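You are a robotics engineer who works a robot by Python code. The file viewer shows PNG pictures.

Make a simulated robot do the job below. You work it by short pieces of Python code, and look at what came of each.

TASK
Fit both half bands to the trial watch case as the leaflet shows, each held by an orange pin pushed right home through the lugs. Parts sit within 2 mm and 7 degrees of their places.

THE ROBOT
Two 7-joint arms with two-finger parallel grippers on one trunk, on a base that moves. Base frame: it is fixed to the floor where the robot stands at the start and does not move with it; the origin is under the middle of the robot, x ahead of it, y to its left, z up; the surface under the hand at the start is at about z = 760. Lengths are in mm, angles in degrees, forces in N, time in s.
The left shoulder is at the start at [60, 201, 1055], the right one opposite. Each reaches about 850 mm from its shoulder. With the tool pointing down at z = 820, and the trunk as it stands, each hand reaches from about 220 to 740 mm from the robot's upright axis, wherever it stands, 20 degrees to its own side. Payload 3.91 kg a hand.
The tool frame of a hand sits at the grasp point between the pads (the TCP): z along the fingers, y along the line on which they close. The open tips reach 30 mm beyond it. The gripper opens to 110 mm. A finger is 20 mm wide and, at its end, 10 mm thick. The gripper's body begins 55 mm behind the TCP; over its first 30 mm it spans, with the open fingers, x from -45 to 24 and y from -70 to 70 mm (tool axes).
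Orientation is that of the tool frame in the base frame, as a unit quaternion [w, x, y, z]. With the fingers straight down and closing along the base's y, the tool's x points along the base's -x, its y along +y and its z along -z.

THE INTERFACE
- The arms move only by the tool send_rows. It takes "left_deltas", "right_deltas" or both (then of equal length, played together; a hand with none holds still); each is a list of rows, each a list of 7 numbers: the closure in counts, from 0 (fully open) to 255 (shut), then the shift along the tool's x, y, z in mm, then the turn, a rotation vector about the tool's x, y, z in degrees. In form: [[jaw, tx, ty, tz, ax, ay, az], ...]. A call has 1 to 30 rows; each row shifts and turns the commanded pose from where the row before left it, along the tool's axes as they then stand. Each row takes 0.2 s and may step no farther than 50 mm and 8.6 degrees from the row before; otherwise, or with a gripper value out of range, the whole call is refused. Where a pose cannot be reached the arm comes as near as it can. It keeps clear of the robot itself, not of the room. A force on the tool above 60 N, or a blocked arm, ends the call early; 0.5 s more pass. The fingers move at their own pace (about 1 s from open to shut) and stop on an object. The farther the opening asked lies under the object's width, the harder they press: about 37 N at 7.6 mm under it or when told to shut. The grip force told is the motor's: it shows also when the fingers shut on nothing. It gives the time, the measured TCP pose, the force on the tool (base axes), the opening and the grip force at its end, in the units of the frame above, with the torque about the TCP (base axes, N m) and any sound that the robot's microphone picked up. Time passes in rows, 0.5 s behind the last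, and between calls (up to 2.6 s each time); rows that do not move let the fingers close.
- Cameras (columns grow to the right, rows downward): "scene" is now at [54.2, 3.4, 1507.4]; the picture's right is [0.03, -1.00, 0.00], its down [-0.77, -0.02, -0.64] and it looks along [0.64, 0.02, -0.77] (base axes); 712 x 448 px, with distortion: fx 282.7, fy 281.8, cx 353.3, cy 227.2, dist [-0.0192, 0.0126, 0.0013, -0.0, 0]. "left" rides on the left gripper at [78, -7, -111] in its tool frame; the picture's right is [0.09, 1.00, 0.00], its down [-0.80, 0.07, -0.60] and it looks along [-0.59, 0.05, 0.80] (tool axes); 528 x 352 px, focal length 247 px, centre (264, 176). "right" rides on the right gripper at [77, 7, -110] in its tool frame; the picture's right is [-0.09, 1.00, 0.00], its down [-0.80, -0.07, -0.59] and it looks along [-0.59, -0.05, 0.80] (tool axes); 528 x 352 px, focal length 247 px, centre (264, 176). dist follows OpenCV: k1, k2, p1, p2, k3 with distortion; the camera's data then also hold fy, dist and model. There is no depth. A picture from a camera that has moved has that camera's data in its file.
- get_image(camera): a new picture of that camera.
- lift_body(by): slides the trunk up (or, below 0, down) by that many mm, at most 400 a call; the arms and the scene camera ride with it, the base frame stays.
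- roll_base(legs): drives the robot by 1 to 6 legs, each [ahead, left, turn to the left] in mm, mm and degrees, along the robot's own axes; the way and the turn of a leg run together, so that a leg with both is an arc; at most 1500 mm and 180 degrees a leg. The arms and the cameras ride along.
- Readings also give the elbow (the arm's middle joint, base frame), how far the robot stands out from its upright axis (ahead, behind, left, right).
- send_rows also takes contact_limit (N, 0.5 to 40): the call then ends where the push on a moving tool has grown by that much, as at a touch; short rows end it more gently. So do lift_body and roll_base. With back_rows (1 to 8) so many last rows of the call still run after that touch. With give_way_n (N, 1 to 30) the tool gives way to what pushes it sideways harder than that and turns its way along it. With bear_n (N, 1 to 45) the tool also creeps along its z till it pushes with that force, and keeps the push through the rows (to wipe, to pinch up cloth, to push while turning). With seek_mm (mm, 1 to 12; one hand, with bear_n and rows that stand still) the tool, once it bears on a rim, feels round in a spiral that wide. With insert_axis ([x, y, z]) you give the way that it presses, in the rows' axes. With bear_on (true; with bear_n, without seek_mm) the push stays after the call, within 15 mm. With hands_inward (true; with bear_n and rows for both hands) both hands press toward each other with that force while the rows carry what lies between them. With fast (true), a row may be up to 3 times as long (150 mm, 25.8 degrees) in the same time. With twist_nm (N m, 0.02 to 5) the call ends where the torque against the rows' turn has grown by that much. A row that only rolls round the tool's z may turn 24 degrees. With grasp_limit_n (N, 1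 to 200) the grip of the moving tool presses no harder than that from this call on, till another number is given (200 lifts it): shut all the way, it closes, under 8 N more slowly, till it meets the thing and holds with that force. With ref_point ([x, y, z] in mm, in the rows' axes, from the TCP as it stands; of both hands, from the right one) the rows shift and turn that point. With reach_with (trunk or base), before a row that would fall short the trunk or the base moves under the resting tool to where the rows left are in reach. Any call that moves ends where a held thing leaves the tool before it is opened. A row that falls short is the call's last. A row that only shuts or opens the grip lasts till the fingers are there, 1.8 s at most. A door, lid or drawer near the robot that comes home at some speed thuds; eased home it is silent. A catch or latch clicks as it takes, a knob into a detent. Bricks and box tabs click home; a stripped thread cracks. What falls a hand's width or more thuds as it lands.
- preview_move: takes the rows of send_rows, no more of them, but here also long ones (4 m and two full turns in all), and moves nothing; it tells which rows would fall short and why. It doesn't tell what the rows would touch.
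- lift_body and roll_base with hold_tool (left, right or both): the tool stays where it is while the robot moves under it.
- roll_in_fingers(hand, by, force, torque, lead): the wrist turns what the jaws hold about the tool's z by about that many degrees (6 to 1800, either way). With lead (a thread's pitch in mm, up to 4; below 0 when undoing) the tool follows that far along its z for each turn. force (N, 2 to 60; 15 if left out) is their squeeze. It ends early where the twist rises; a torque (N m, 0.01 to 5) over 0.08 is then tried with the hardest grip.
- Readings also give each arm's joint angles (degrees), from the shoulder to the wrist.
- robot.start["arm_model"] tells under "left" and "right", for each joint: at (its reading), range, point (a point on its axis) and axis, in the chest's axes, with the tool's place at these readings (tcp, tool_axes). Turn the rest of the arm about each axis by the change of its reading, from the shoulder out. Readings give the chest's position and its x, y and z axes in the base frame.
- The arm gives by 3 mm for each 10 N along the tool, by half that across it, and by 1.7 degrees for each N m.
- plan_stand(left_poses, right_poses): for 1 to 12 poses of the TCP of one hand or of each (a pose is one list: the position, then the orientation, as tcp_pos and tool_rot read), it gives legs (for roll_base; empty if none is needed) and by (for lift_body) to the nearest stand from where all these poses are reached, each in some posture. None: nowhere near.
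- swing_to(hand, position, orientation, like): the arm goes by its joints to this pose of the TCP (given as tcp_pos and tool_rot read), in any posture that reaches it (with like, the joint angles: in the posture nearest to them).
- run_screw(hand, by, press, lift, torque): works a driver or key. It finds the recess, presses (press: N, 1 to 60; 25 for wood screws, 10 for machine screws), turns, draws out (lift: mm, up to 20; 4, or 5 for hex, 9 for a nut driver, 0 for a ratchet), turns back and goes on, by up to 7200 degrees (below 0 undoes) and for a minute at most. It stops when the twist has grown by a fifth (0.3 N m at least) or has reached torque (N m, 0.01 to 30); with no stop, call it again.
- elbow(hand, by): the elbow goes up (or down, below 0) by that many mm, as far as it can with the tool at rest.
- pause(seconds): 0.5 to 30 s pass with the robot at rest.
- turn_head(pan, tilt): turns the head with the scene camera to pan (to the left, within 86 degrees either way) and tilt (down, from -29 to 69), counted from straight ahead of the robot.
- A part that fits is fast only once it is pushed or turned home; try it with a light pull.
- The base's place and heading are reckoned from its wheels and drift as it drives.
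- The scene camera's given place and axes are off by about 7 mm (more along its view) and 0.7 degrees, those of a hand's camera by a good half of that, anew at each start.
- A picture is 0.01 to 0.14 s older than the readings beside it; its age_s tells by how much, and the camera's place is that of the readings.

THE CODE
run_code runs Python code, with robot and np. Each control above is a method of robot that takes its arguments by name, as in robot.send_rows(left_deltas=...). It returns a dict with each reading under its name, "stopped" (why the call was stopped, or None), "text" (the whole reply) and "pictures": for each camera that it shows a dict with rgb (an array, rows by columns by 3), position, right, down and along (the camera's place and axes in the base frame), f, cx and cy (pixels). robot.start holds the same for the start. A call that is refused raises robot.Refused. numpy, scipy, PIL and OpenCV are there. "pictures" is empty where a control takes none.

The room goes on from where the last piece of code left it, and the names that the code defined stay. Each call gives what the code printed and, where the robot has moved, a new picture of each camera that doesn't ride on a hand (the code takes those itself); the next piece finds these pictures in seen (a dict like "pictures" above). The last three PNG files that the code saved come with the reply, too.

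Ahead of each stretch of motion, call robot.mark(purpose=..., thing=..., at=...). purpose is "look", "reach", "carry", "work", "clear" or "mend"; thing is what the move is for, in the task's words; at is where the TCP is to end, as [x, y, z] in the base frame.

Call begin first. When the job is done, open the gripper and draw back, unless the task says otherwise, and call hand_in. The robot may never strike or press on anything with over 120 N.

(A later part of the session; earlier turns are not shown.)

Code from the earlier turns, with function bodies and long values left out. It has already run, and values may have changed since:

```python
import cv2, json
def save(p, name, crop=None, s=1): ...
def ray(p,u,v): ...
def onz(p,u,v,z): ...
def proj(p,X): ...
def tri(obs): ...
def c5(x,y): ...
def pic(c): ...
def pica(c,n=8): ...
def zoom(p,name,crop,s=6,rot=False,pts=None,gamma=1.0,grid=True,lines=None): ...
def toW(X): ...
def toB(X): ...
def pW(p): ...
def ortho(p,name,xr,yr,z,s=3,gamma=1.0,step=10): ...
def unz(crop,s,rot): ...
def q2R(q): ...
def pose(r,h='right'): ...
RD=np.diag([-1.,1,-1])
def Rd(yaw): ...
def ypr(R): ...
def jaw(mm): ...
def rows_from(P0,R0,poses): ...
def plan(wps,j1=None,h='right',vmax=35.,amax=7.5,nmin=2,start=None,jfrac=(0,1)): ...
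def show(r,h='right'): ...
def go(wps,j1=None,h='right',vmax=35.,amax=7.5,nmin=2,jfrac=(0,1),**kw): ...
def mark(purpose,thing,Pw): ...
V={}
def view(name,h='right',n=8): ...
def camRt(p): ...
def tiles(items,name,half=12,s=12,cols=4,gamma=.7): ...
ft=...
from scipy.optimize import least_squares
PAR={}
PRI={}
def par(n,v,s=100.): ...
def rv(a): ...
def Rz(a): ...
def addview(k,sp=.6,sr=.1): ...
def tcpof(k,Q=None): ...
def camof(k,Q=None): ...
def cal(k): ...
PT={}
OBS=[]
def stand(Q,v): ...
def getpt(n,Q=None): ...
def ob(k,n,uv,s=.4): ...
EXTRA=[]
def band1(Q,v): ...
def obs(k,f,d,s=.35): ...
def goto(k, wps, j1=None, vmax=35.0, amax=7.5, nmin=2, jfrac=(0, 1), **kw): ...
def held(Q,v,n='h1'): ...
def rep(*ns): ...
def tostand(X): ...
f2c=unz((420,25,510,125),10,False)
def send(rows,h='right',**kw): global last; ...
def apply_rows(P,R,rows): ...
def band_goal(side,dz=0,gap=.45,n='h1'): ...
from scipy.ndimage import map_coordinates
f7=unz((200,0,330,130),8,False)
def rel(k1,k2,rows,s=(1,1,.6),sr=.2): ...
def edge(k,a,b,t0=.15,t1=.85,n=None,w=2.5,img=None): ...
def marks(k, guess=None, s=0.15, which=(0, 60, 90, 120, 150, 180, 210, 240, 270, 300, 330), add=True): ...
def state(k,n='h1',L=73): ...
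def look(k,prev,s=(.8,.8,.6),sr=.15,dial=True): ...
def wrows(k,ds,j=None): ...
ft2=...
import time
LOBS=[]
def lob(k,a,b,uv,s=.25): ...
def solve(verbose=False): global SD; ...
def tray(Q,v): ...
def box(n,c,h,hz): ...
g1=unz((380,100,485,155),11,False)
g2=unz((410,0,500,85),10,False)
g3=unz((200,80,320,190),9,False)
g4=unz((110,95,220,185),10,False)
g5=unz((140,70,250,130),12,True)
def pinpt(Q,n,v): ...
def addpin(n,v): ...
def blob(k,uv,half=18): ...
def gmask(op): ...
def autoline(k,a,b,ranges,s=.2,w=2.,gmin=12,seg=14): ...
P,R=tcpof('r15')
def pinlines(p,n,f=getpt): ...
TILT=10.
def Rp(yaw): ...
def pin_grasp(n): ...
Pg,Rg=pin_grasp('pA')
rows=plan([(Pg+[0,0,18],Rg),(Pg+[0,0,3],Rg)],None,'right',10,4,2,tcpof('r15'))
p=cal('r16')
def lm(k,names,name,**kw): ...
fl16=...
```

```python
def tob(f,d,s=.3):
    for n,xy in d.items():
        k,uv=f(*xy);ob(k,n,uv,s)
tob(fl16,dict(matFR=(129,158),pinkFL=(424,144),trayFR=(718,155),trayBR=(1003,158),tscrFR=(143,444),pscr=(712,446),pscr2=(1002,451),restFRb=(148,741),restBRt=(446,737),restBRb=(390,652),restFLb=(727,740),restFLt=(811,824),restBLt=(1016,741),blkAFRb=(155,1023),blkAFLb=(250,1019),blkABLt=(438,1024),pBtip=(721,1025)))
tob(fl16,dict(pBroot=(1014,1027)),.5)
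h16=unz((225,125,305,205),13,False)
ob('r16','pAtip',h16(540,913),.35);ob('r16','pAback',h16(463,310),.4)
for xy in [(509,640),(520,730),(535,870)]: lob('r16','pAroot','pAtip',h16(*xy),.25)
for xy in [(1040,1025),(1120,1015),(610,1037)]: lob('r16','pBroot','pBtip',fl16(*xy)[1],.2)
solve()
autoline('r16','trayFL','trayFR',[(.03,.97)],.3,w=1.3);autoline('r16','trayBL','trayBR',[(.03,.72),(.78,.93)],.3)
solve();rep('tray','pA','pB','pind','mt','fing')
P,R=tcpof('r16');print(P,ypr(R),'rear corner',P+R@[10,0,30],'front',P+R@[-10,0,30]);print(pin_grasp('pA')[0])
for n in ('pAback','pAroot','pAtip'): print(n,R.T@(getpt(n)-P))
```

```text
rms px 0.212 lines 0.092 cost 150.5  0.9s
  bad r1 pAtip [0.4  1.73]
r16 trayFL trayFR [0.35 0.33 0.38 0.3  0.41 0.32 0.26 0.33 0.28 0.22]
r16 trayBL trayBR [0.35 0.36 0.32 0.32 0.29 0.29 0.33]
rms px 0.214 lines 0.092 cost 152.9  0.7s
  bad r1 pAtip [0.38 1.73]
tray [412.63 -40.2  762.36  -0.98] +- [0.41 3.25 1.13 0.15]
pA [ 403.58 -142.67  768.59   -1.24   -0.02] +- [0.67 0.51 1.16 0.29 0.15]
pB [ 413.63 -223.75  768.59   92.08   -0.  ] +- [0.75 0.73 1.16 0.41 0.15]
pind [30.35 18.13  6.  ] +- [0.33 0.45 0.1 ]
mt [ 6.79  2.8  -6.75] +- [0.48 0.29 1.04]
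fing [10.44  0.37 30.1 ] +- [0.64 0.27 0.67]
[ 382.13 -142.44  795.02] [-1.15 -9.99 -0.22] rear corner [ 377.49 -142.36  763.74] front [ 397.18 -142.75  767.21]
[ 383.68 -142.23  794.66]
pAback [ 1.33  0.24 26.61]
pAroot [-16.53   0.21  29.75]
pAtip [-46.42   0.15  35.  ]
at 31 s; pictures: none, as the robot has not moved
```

```python
send(wrows('r16',[[1.6,.15,-.9],[0,0,0]])+[[255,0,0,0,0,0,0]],grasp_limit_n=40)
p=look('r17','r16',dial=False)
zoom(p,'a.png',(225,125,305,205),13,gamma=.6)
def track(k0,k1,names,half=7,s=.25):
    # carry hand-picked landmarks from view k0 to the nearby view k1 by patch matching
    I0=V[k0]['rgb'].astype(np.float32);I1=V[k1]['rgb'].astype(np.float32);p0,p1=cal(k0),cal(k1);out={}
    for n in names:
        o=[o for o in OBS if o[0]==k0 and o[1]==n]
        if not o: continue
        X=getpt(n);z=X[2];u1=proj(p1,onz(p0,*o[0][2],z))[0]
        if not(half+4<u1[0]<523-half and half+4<u1[1]<347-half): continue
        g=np.stack(np.meshgrid(np.arange(-half,half+1.),np.arange(-half,half+1.)),-1).reshape(-1,2)
        src=proj(p0,[onz(p1,*q,z) for q in u1+g])
        samp=lambda I,q: np.stack([map_coordinates(I[...,c],[q[:,1],q[:,0]],order=1,mode='nearest') for c in range(3)],1)
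        T=samp(I0,src);T=T-T.mean(0);T/=np.linalg.norm(T)
        def rr(d):
            S=samp(I1,u1+g+d);S=S-S.mean(0);return (S/np.linalg.norm(S)-T).ravel()
        d0=min(((rr(np.array([a,b]))**2).sum(),a,b) for a in range(-4,5) for b in range(-4,5))
        r=least_squares(rr,np.array(d0[1:],float)+10.13,diff_step=.01) if False else least_squares(lambda d:rr(d-10),np.array(d0[1:],float)+10,diff_step=.01)
        d=r.x-10;out[n]=(d.round(2),round(2*r.cost,2))
        if 2*r.cost<.15: ob(k1,n,u1+d,s)
    print(out)
TL=['matFR','pinkFL','trayFR','tscrFR','pscr','pscr2','restFRb','restBRt','restFLb','restBLt','pBtip']
track('r16','r17',TL);solve()
P,R=tcpof('r17');print(P,ypr(R))
for n in ('pAback','pAroot','pAtip'): print(n,R.T@(getpt(n)-P),(proj(cal('r17'),getpt(n))[0]+.5-[225,125])*13)
```

```text
t 32.1 P [ 384.66 -141.54  794.9 ] ypr [ -1.   -10.05  -0.2 ] F [0.09 0.56 1.  ] T [-0.01  0.   -0.01] open 10.9 grip 37.1 stop None chest [341.9, 424.4, 1055.0]
["right joints allow a turn about the tool's z of: [240.0, -260.0]"]
r17 reading [ 384.66 -141.54  794.9 ] pic [ 383.39 -141.63  793.99] [-1.13 -9.87 -0.2 ]
{'matFR': (array([-1.41, -0.78]), np.float32(0.0)), 'pinkFL': (array([-1.32, -0.79]), np.float32(0.0)), 'trayFR': (array([-1.22, -0.77]), np.float32(0.01)), 'tscrFR': (array([-1.23, -0.7 ]), np.float32(0.03)), 'pscr': (array([-1.13, -0.65]), np.float32(0.02)), 'pscr2': (array([-1.02, -0.57]), np.float32(0.02)), 'restFRb': (array([-1.44, -0.58]), np.float32(0.01)), 'restBRt': (array([-1.27, -0.51]), np.float32(0.0)), 'restFLb': (array([-1.55, -0.7 ]), np.float32(0.0)), 'restBLt': (array([-1.38, -0.71]), np.float32(0.0)), 'pBtip': (array([-0.4 , -0.71]), np.float32(0.2))}
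rms px 0.213 lines 0.092 cost 159.6  1.1s
  bad r1 pAtip [0.37 1.72]
[ 384.08 -140.88  794.61] [-1.06 -9.95 -0.22]
pAback [ 3.19 -1.49 25.98] [427.61 288.44]
pAroot [-14.68  -1.55  29.11] [461.55 543.15]
pAtip [-44.58  -1.65  34.35] [508.37 894.42]
at 32 s; pictures: scene, a.png
```

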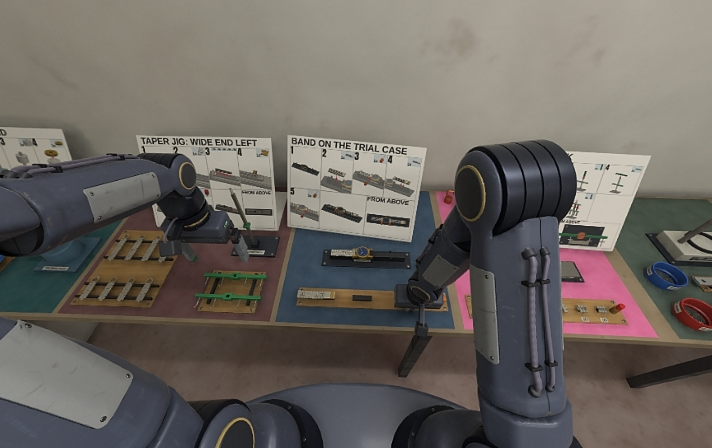

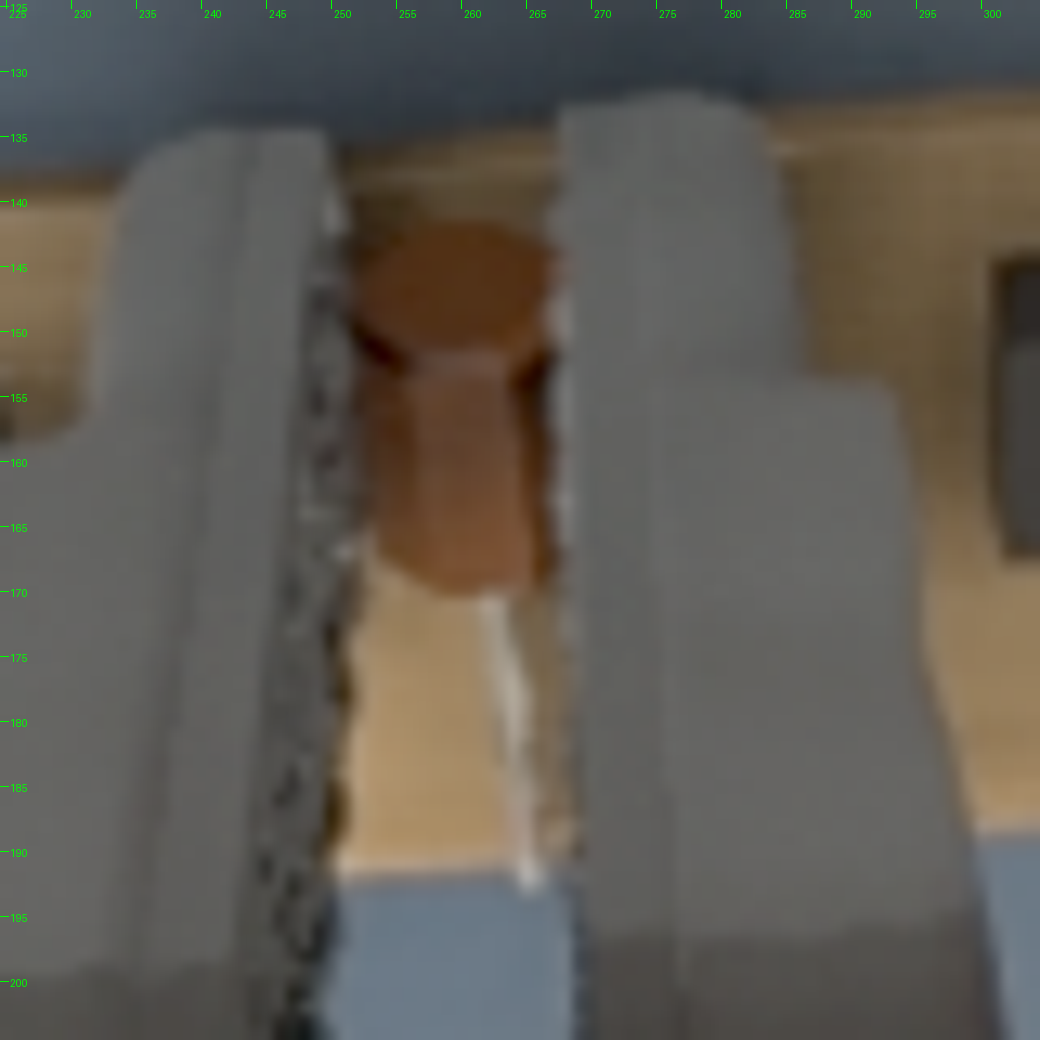

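```python
def inhand(k,n,uvtip,uvback):
    P,R=tcpof(k);z=PAR[n][2]
    return R.T@(onz(cal(k),*uvtip,z)-P),R.T@(onz(cal(k),*uvback,z)-P)
TIP,BACK=inhand('r17','pA',h16(531,897),h16(455,290));print(TIP,BACK)
def pin_goal(side,d):
    # d: how far the tip is past the near lug's outer face
    sy=1 if side=='L' else -1
    R=Rp(PAR['st'][3]);X=stand(PAR,[-PAR['lug'][1]+d,sy*PAR['hy'][0],0])
    return X-R@TIP,R
Pg,Rg=pin_goal('L',-6);print(Pg)
P0,R0=tcpof('r17')
mark('carry','orange pin',Pg)
goto('r17',[(P0+[0,0,20],R0),([425,-50,830],Rg),(Pg+[-14,-2,2],Rg),(Pg,Rg)],vmax=18)
p=look('r18','r17',(1.2,1.2,.8),.2,dial=False)
p=cal('r18')
zoom(p,'a.png',(235,160,295,215),18,gamma=.6)
zoom(p,'b.png',(0,0,528,352),2,pts=proj(p,[getpt(n) for n in PT if not n.startswith(('f','b1','pA'))]),grid=False,gamma=.8)
fl18=lm('r18',['restFRt','restBRt','restFLt','restBLt','blkAFRt','blkABLt','sscrFL','sscrFR','labRB','labRT','hRN','lugRNo'],'c.png',gamma=.6)
```

```text
[-44.98  -0.28  34.43] [ 2.95 -0.11 26.01]
[477.79  20.09 817.  ]
t 35.1 P [481.16  17.58 815.5 ] ypr [-0.99 -9.9  -0.12] F [-0.23 -0.54 -0.3 ] T [-0.03  0.03  0.04] open 10.9 grip 37.4 stop None chest [342.5, 424.3, 1056.0]
["right joints allow a turn about the tool's z of: [190.0, -250.0]"]
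r18 reading [481.16  17.58 815.5 ] pic [480.42  18.18 816.36] [-1.13 -9.85 -0.25]
at 35 s; pictures: scene, a.png, b.png, c.png
```

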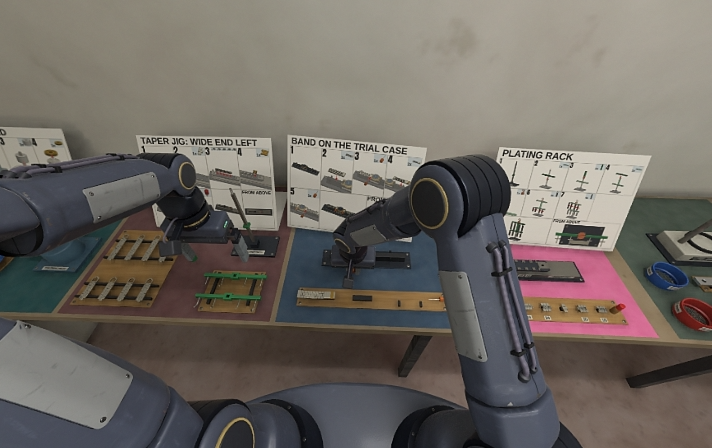

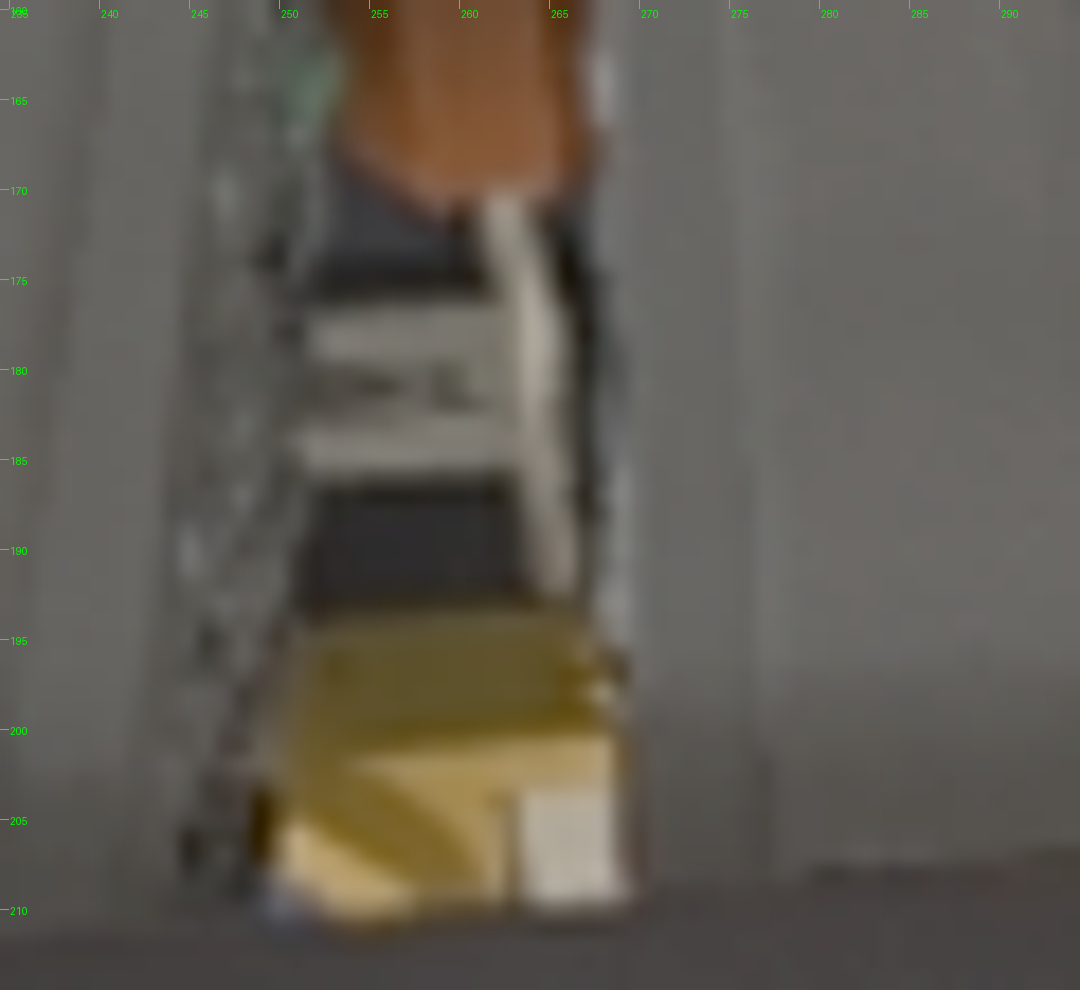

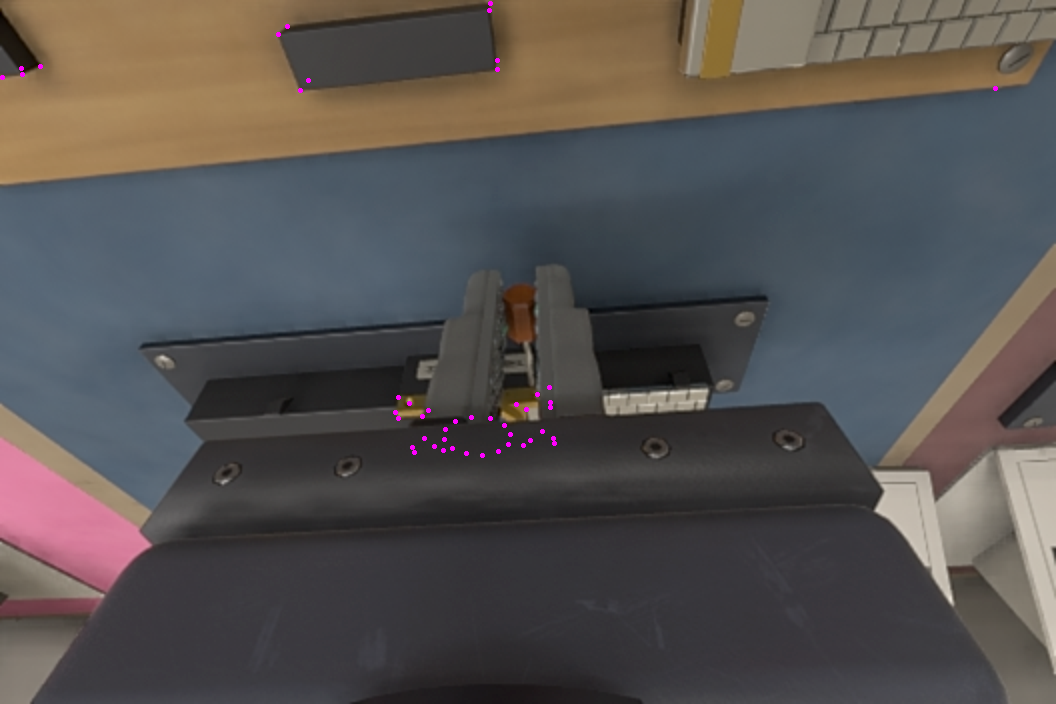

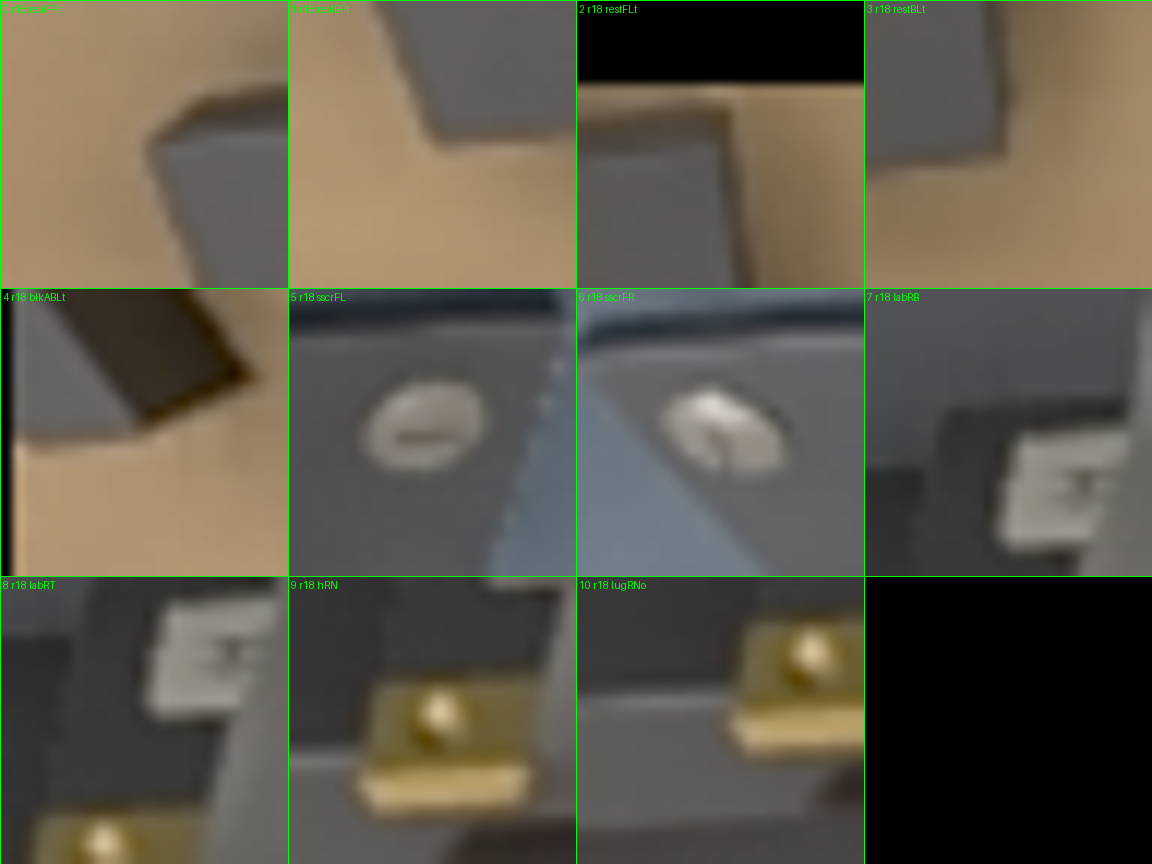

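```python
tob(fl18,dict(restFRt=(143,146),restFRb=(200,95),restBRt=(433,152),restFLb=(731,102),restBLt=(1010,157),blkABLt=(146,433),blkABLb=(258,378),sscrFL=(426,425),sscrFR=(724,432),labRB=(1018,433),labRT=(997,551),lugRNb=(377,683),lugRNo=(357,772),lugRNi=(372,812)))
tob(fl18,dict(hRN=(439,721)),.4)
h18=unz((235,160,295,215),18,False)
lob('r18','lugLNb','lugRNb',h18(450,610));lob('r18','lugLNo','lugRNo',h18(520,744));lob('r18','lugLNi','lugRNi',h18(565,790))
lob('r18','labLB','labRB',h18(420,304),.3);lob('r18','labLT','labRT',h18(420,475),.3)
solve();autoline('r18','trayBL','trayBR',[(.0,.72)],.3);solve();rep('st','hy','lug','lugb','mt','pA')
TIP,BACK=inhand('r17','pA',h16(531,897),h16(455,290));print(TIP,BACK)
def pstate(k):
    P,R=tcpof(k);print(k,P,ypr(R),'tip',tostand(P+R@TIP),'back',tostand(P+R@BACK),'tip px',(proj(cal('tool'),TIP)[0]+.5-[235,160])*18,'holes px',(proj(cal(k),[getpt('hLN'),getpt('hRN')])+.5-[235,160]).ravel()*18)
pstate('r18')
print('band end',tostand(onz(cal('r18'),*h18(521,850),PAR['st'][2]+4.2)))
```

```text
rms px 0.211 lines 0.091 cost 168.0  0.9s
  bad r1 pAtip [0.36 1.72]
r18 trayBL trayBR [0.43 0.39 0.34 0.32 0.37 0.22 0.22 0.24 0.23 0.2  0.22 0.17 0.14 0.16 0.17 0.14 0.03]
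rms px 0.211 lines 0.088 cost 168.9  0.6s
  bad r1 pAtip [0.36 1.72]
st [548.47  -7.67 790.82  -0.8 ] +- [0.4  0.39 1.1  0.14]
hy [26.53] +- [0.11]
lug [11.02 14.77 31.38  4.36] +- [0.06 0.07 0.09 0.14]
lugb [-3.56] +- [0.18]
mt [ 6.68  2.64 -6.7 ] +- [0.45 0.27 1.03]
pA [ 403.9  -142.97  768.39   -1.11   -0.02] +- [0.63 0.46 1.13 0.28 0.15]
[-45.19  -0.18  34.45] [ 2.75 -0.11 26.05]
r18 [480.4   18.26 816.65] [-1.09 -9.94 -0.2 ] tip [-17.97  24.55  -0.31] back [-66.64  24.85  -0.31] tip px [555.23 612.  ] holes px [ 605.05  659.12 -549.95  738.82]
band end [-6.55 21.91  4.2 ]
at 35 s; pictures: none, as the robot has not moved
```

```python
send(wrows('r18',[[.6,.9,.3],[.6,.9,.3]]))
p=look('r19','r18',dial=False)
SL=['restFRt','restBRt','restBLt','blkABLb','sscrFL','sscrFR','labRB','lugRNb','lugRNo']
track('r18','r19',SL,half=5);solve();pstate('r19')
zoom(p,'a.png',(235,160,295,215),18,gamma=.6)
```

```text
t 35.7 P [479.58  21.62 816.8 ] ypr [-0.99 -9.9  -0.12] F [-0.5   0.01 -0.6 ] T [-0.01 -0.02 -0.01] open 10.9 grip 37.5 stop None chest [342.4, 424.4, 1056.0]
["right joints allow a turn about the tool's z of: [190.0, -250.0]"]
r19 reading [479.58  21.62 816.8 ] pic [479.62  21.35 818.68] [-1.06 -9.99 -0.17]
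{'restFRt': (array([-0.45, -0.63]), np.float32(0.01)), 'restBRt': (array([-0.16, -0.28]), np.float32(0.01)), 'restBLt': (array([ 0.45, -0.5 ]), np.float32(0.0)), 'blkABLb': (array([-1.13, -0.44]), np.float32(0.01)), 'sscrFL': (array([0.8 , 0.11]), np.float32(0.01)), 'sscrFR': (array([-0.21,  0.2 ]), np.float32(0.02)), 'labRB': (array([0.09, 0.21]), np.float32(0.0)), 'lugRNb': (array([-0.01,  0.34]), np.float32(0.01)), 'lugRNo': (array([0.19, 0.37]), np.float32(0.02))}
rms px 0.210 lines 0.089 cost 175.3  1.0s
  bad r1 pAtip [0.36 1.72]
r19 [479.94  21.14 817.43] [ -1.05 -10.01  -0.16] tip [-18.41  27.46   0.49] back [-67.08  27.71   0.43] tip px [555.31 612.02] holes px [ 541.4   655.69 -607.23  735.12]
at 36 s; pictures: scene, a.png
```

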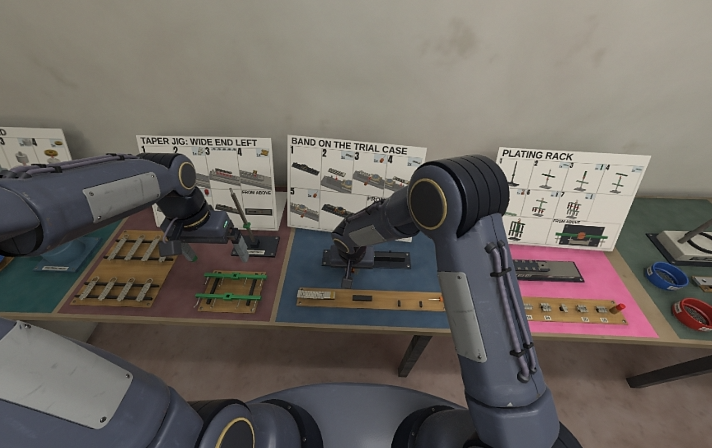

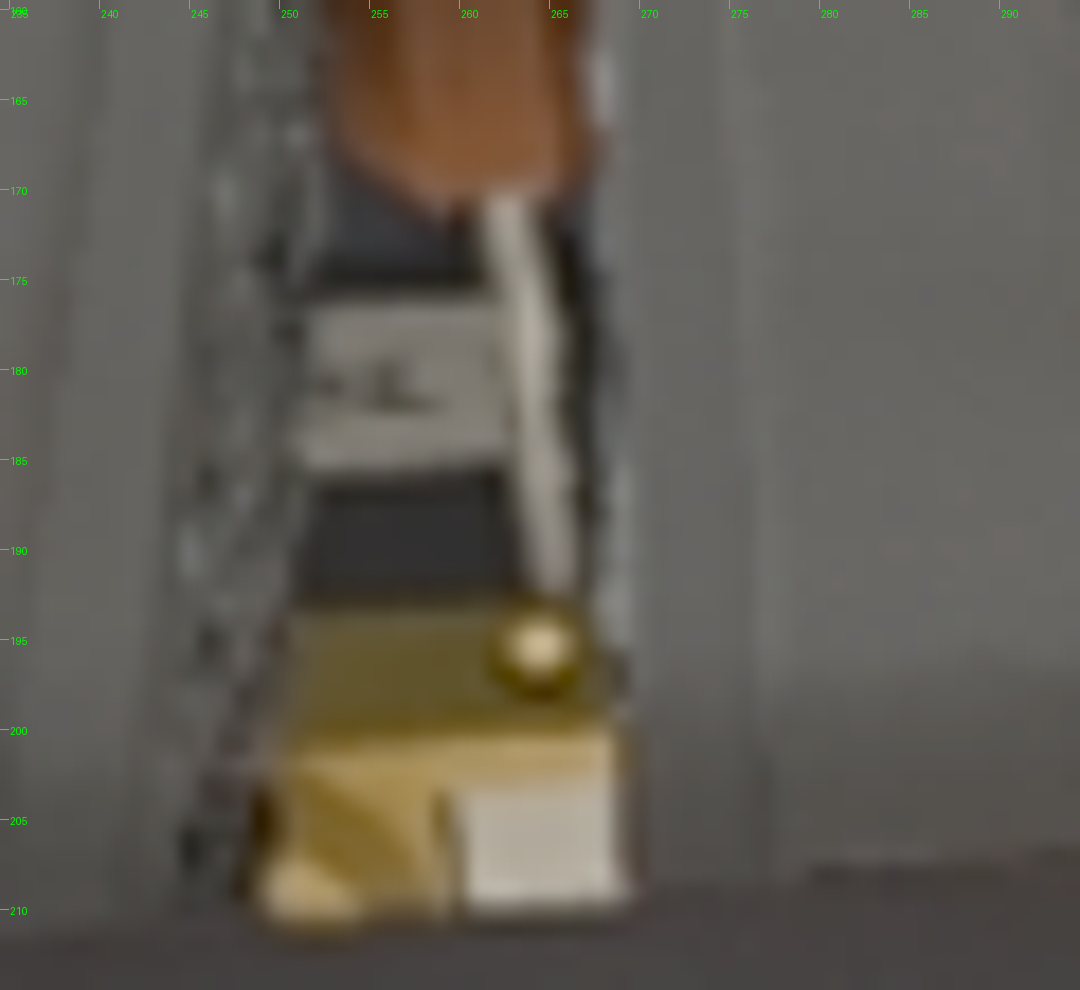

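```python
ob('r19','hLN',h18(538,659),.3)
mark('work','orange pin',pin_goal('L',30.3)[0])
send(wrows('r19',[[.8,-.6,0],[.8,-.5,-.1],[.8,0,0],[.6,0,0]]),contact_limit=2.5)
def plook(k,prev,ref='r18'):
    p=look(k,prev,dial=False);track(ref,k,SL,half=5);solve();pstate(k)
    zoom(p,'a.png',(235,160,295,215),18,gamma=.6)
plook('r20','r19')
```

```text
t 36.7 P [484.71  19.16 817.2 ] ypr [-0.99 -9.9  -0.12] F [-0.7   0.11  0.  ] T [-0.02 -0.03  0.01] open 10.9 grip 36.8 stop None chest [342.5, 424.3, 1056.0]
["right joints allow a turn about the tool's z of: [190.0, -250.0]"]
r20 reading [484.71  19.16 817.2 ] pic [483.36  19.78 817.11] [-1.1  -9.88 -0.2 ]
{'restBRt': (array([1.47, 0.77]), np.float32(0.01)), 'restBLt': (array([1.2 , 0.63]), np.float32(0.01)), 'blkABLb': (array([1.52, 0.54]), np.float32(0.01)), 'sscrFL': (array([0.49, 0.08]), np.float32(0.04)), 'sscrFR': (array([ 1.11, -0.1 ]), np.float32(0.01)), 'labRB': (array([ 0.62, -0.08]), np.float32(0.01)), 'lugRNb': (array([ 0.87, -0.06]), np.float32(0.01)), 'lugRNo': (array([ 0.85, -0.16]), np.float32(0.01))}
rms px 0.209 lines 0.090 cost 179.7  1.3s
  bad r1 pAtip [0.36 1.73]
r20 [483.32  19.09 817.44] [ -1.04 -10.    -0.18] tip [-15.03  25.42   0.49] back [-63.71  25.67   0.44] tip px [555.37 611.57] holes px [ 579.72  604.85 -582.9   685.32]
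at 37 s; pictures: scene, a.png
```

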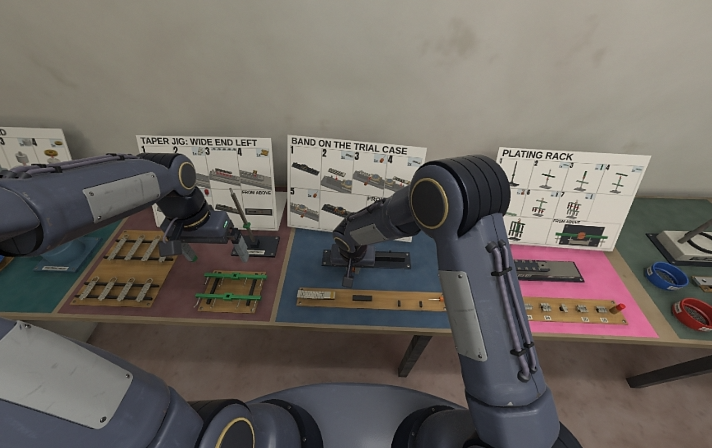

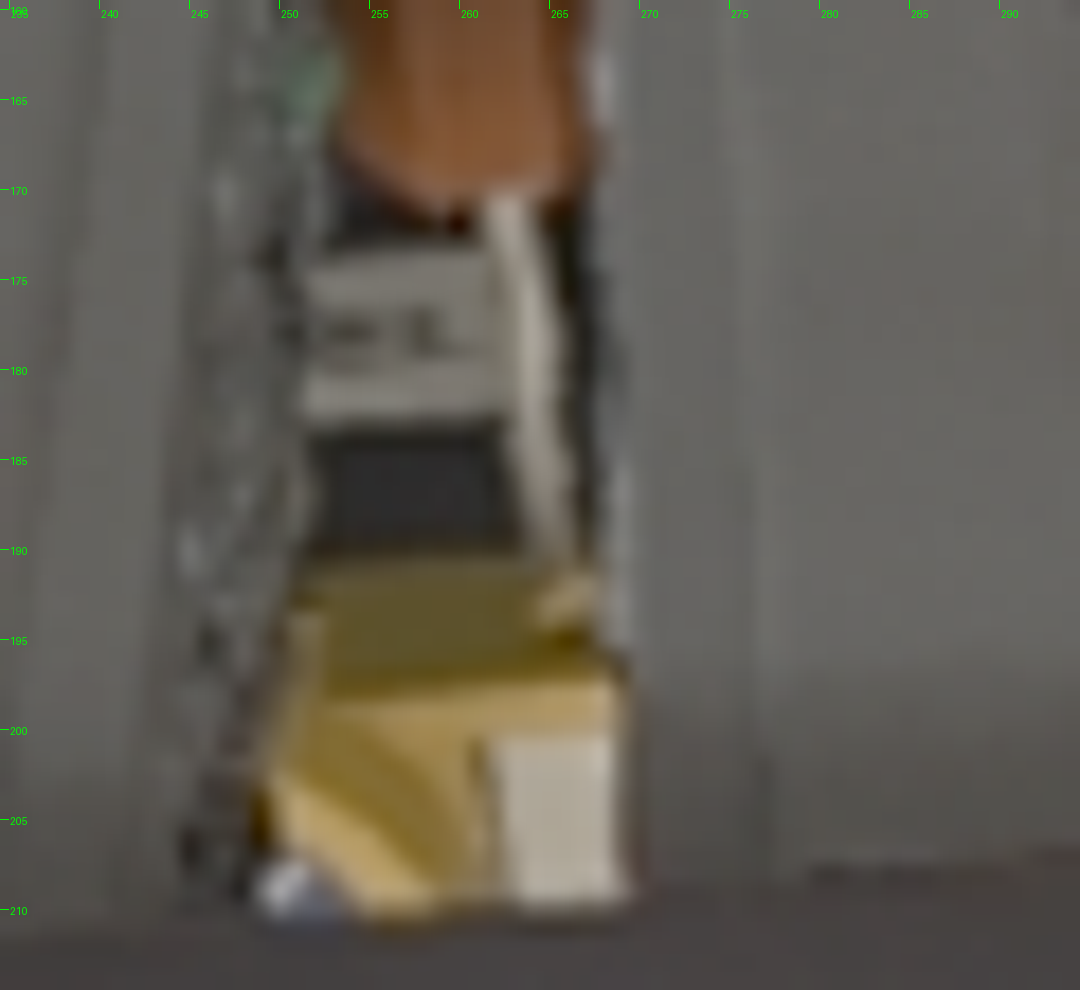

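```python
send(wrows('r20',[[.2,.5,-.1],[.3,.4,-.1]]+[[.6,0,0]]*4+[[.8,0,0]]*8),contact_limit=3)
plook('r21','r20')
```

```text
t 38.4 P [484.85  19.14 816.6 ] ypr [ -1.01 -10.08  -0.31] F [-1.5   0.02  1.3 ] T [ 0.   -0.07 -0.01] open 10.9 grip 36.0 stop stopped in row 6 (right hand): the force on the tool changed by as much as was asked; the commanded pose now lies on the row's line, as far along as the tool got chest [342.3, 424.4, 1056.0]
["right joints allow a turn about the tool's z of: [180.0, -250.0]", "stopped in row 6 (right hand): the force on the tool changed by as much as was asked; the commanded pose now lies on the row's line, as far along as the tool got"]
r21 reading [484.85  19.14 816.6 ] pic [484.83  20.22 816.66] [ -1.15 -10.04  -0.2 ]
{'restBRt': (array([0.18, 0.15]), np.float32(0.01)), 'restBLt': (array([0.7, 0. ]), np.float32(0.01)), 'blkABLb': (array([-0.32,  0.08]), np.float32(0.01)), 'sscrFL': (array([0.25, 0.26]), np.float32(0.03)), 'sscrFR': (array([0.06, 0.32]), np.float32(0.03)), 'labRB': (array([0.02, 0.27]), np.float32(0.01)), 'lugRNb': (array([-0.09,  0.26]), np.float32(0.01)), 'lugRNo': (array([0.03, 0.28]), np.float32(0.01))}
rms px 0.208 lines 0.090 cost 182.2  0.7s
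  bad r1 pAtip [0.36 1.73]
r21 [484.79  19.64 816.43] [ -1.07 -10.08  -0.2 ] tip [-13.54  25.97  -0.46] back [-62.21  26.23  -0.58] tip px [555.43 611.56] holes px [ 565.33  600.74 -606.9   682.11]
at 38 s; pictures: scene, a.png
```

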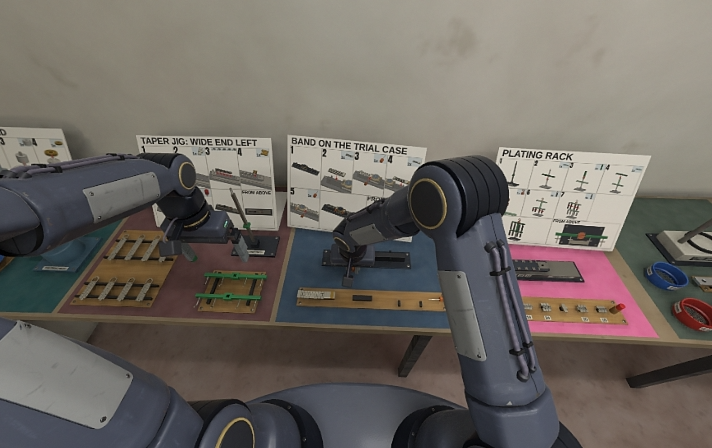

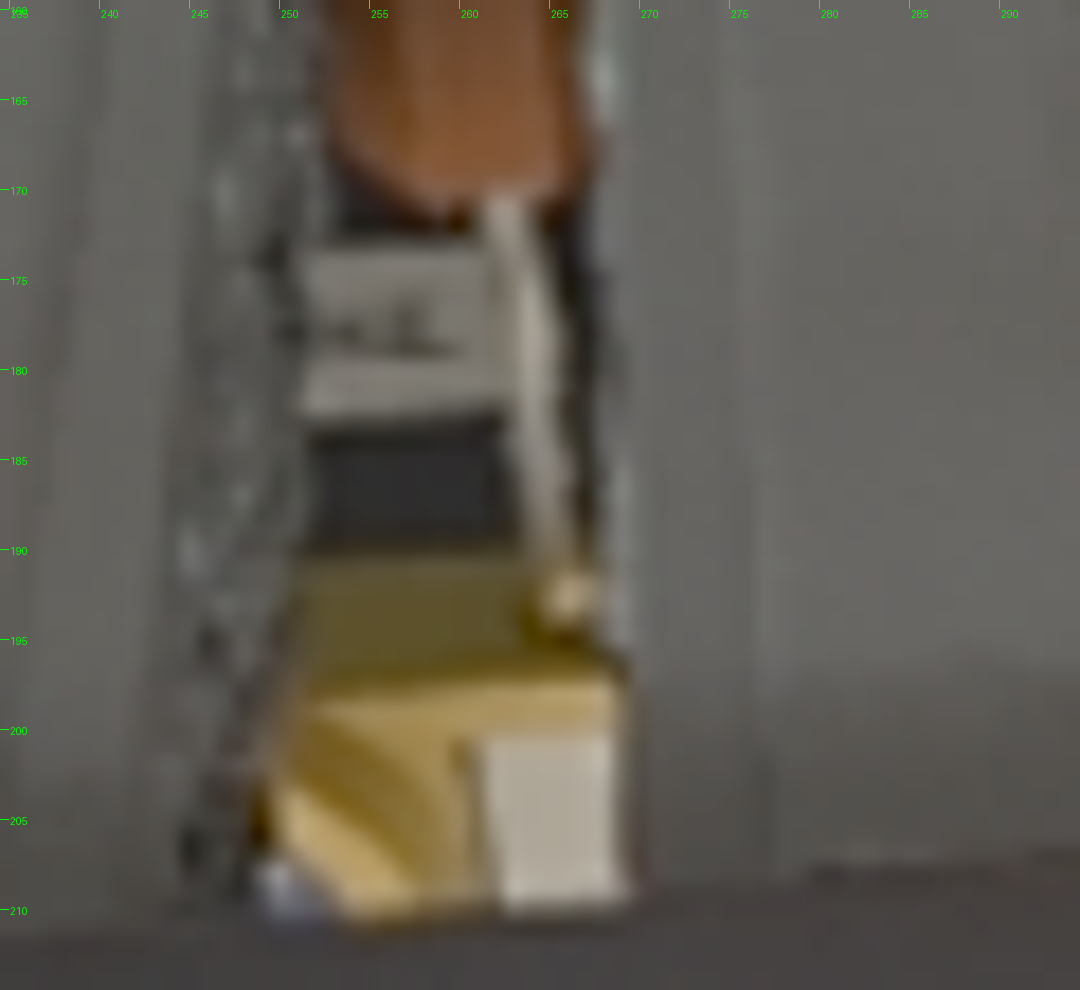

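```python
send(wrows('r21',[[0,.25,.5],[.2,.2,.5]]+[[.6,0,0]]*3+[[.8,0,0]]*8),contact_limit=3.5)
plook('r22','r21')
```

```text
t 40.6 P [488.74  20.24 818.5 ] ypr [-1.26 -9.83 -0.29] F [-0.1  -2.42 -0.9 ] T [-0.08  0.01 -0.13] open 10.9 grip 37.1 stop stopped in row 8 (right hand): the force on the tool changed by as much as was asked; the commanded pose now lies on the row's line, as far along as the tool got chest [342.4, 424.1, 1055.9]
["right joints allow a turn about the tool's z of: [180.0, -250.0]", "stopped in row 8 (right hand): the force on the tool changed by as much as was asked; the commanded pose now lies on the row's line, as far along as the tool got"]
r22 reading [488.74  20.24 818.5 ] pic [487.82  19.68 817.87] [-1.42 -9.89 -0.47]
{'restBRt': (array([-1.18,  0.5 ]), np.float32(0.01)), 'restBLt': (array([-0.87,  0.41]), np.float32(0.01)), 'sscrFL': (array([-0.75,  0.37]), np.float32(0.03)), 'sscrFR': (array([-0.93,  0.35]), np.float32(0.03)), 'labRB': (array([-0.95,  0.  ]), np.float32(0.02)), 'lugRNb': (array([-0.9 ,  0.25]), np.float32(0.02)), 'lugRNo': (array([-0.89,  0.39]), np.float32(0.03))}
rms px 0.207 lines 0.091 cost 184.5  1.1s
  bad r1 pAtip [0.36 1.73]
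r22 [488.01  20.44 817.99] [-1.32 -9.92 -0.36] tip [-10.4   26.57   0.93] back [-59.07  27.04   0.94] tip px [555.45 611.48] holes px [ 544.59  531.96 -632.82  616.17]
at 41 s; pictures: scene, a.png
```

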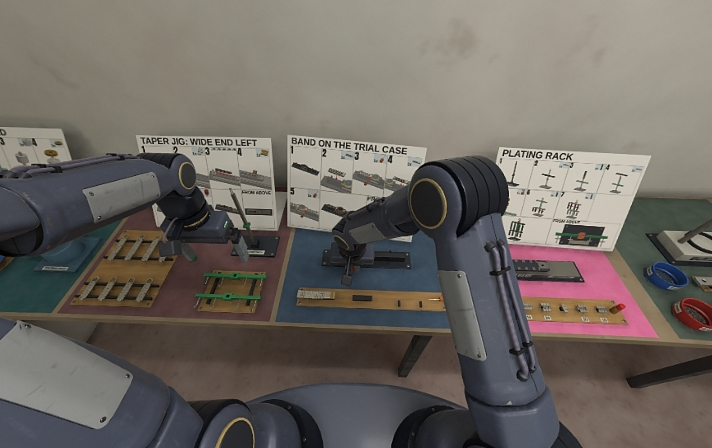

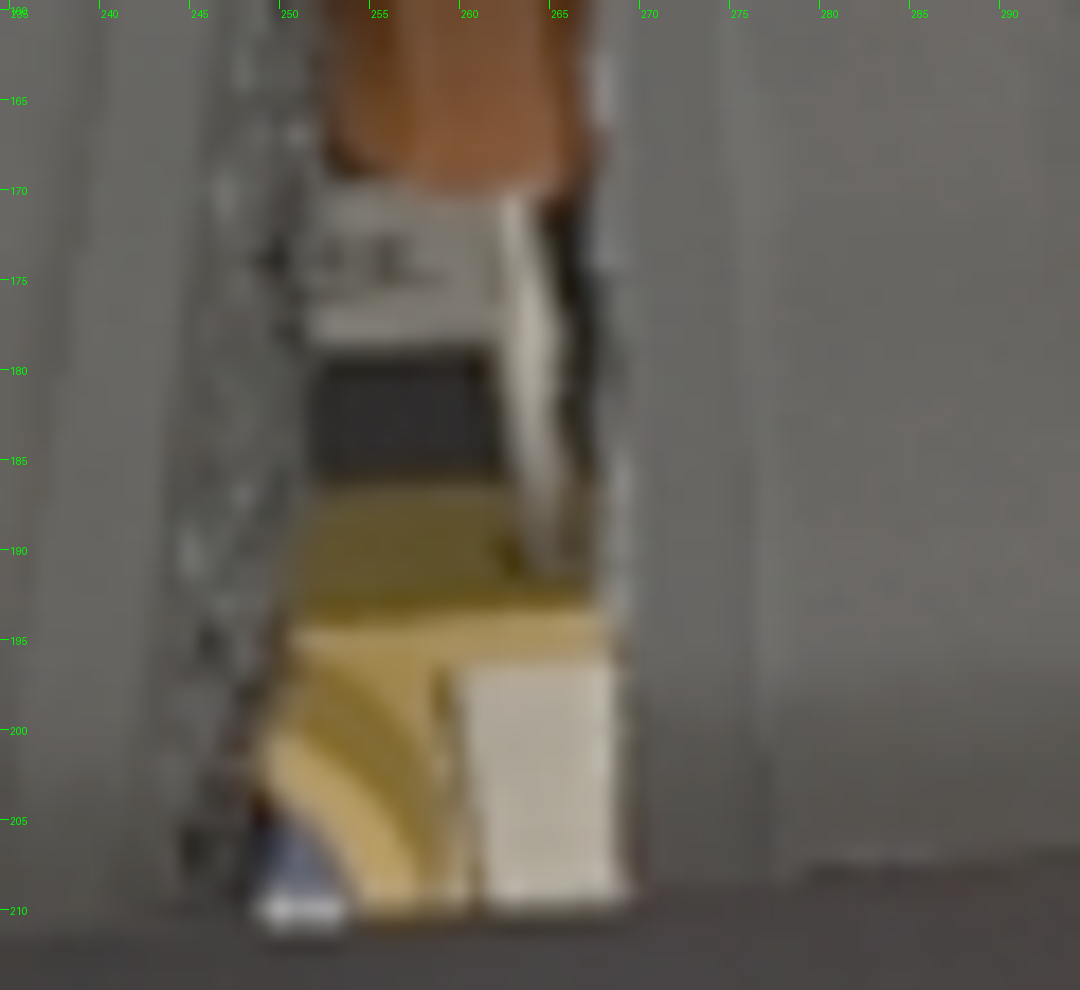

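```python
send(wrows('r22',[[.5,-.35,-.15],[.8,-.3,-.15]]+[[1,0,0]]*3+[[1.5,0,0]]*10),contact_limit=8)
plook('r23','r22')
```

```text
t 44.0 P [507.91  20.57 818.3 ] ypr [-1.16 -9.98 -0.36] F [-0.96 -2.43  1.7 ] T [-0.05  0.   -0.08] open 10.9 grip 36.9 stop None chest [342.3, 424.3, 1056.0]
["right joints allow a turn about the tool's z of: [180.0, -250.0]"]
r23 reading [507.91  20.57 818.3 ] pic [506.97  19.52 817.61] [-1.18 -9.87 -0.36]
{'sscrFL': (array([0.01, 0.22]), np.float32(0.06)), 'sscrFR': (array([-0.14,  0.42]), np.float32(0.03)), 'labRB': (array([-0.68,  0.18]), np.float32(0.02)), 'lugRNb': (array([-0.61,  0.2 ]), np.float32(0.02)), 'lugRNo': (array([-0.02,  0.51]), np.float32(0.12))}
rms px 0.206 lines 0.091 cost 186.8  1.1s
  bad r1 pAtip [0.36 1.73]
r23 [507.35  20.07 817.68] [-1.22 -9.91 -0.36] tip [ 8.95 26.59  0.6 ] back [-39.72  26.97   0.61] tip px [555.61 611.59] holes px [ 502.54  232.23 -764.67  326.28]
at 44 s; pictures: scene, a.png
```

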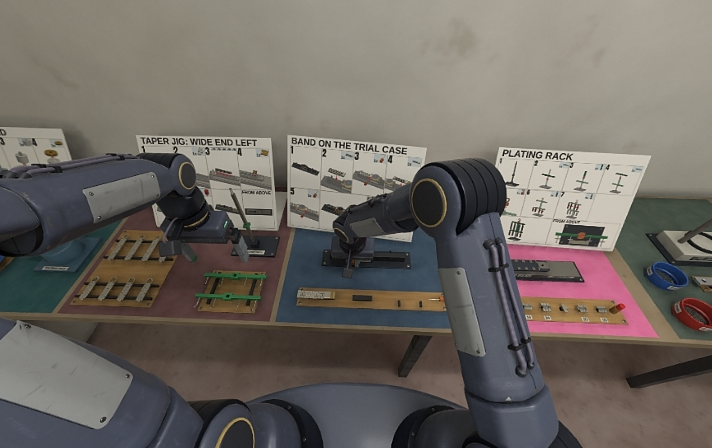

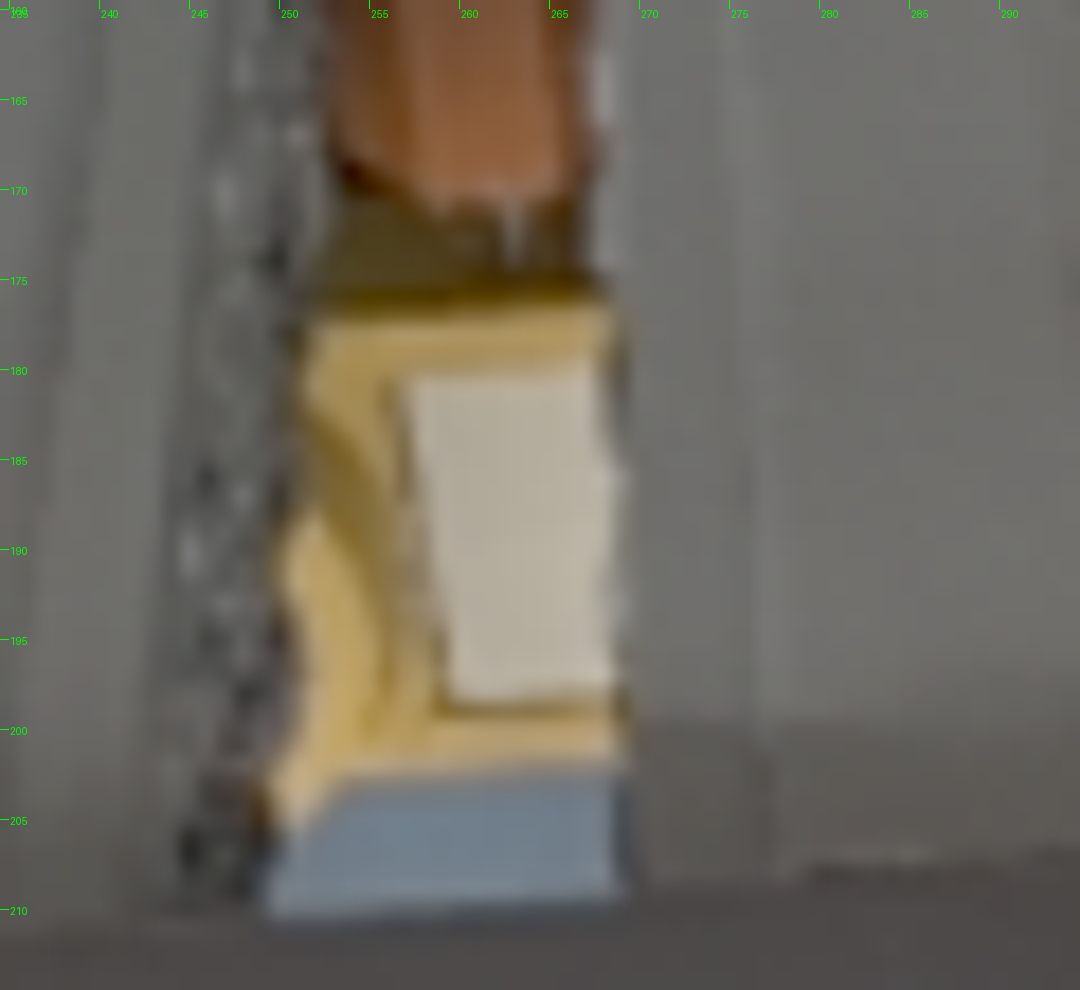

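```python
send(wrows('r23',[[.8,-.25,.15],[.8,-.2,.15]]+[[.8,0,0]]*5+[[.6,0,0]]*11),contact_limit=18)
plook('r24','r23')
zoom(V['r24'],'b.png',(180,120,320,215),8,gamma=.6)
```

```text
t 47.8 P [515.23  18.84 816.6 ] ypr [-1.01 -9.5  -0.37] F [-12.17  -1.8    2.3 ] T [-0.02  0.12 -0.06] open 10.9 grip 36.6 stop None chest [340.7, 424.6, 1055.0]
["right joints allow a turn about the tool's z of: [180.0, -240.0]"]
r24 reading [515.23  18.84 816.6 ] pic [514.03  19.93 817.28] [-1.12 -9.3  -0.38]
{'sscrFL': (array([-0.73, -0.93]), np.float32(0.07)), 'sscrFR': (array([ 0.09, -0.79]), np.float32(0.04)), 'labRB': (array([-1.1 , -0.76]), np.float32(0.05)), 'lugRNb': (array([-0.66, -1.36]), np.float32(0.05)), 'lugRNo': (array([-0.08, -0.92]), np.float32(0.17))}
rms px 0.206 lines 0.091 cost 210.9  1.6s
  bad r1 m120 [ 0.8 -0.6]
  bad r1 pAtip [0.37 1.73]
r24 [514.93  20.08 817.66] [-1.16 -9.49 -0.43] tip [16.34 26.73  0.35] back [-32.34  27.06   0.72] tip px [555.67 612.45] holes px [ 482.06  104.34 -822.86  201.03]
at 48 s; pictures: scene, a.png, b.png
```

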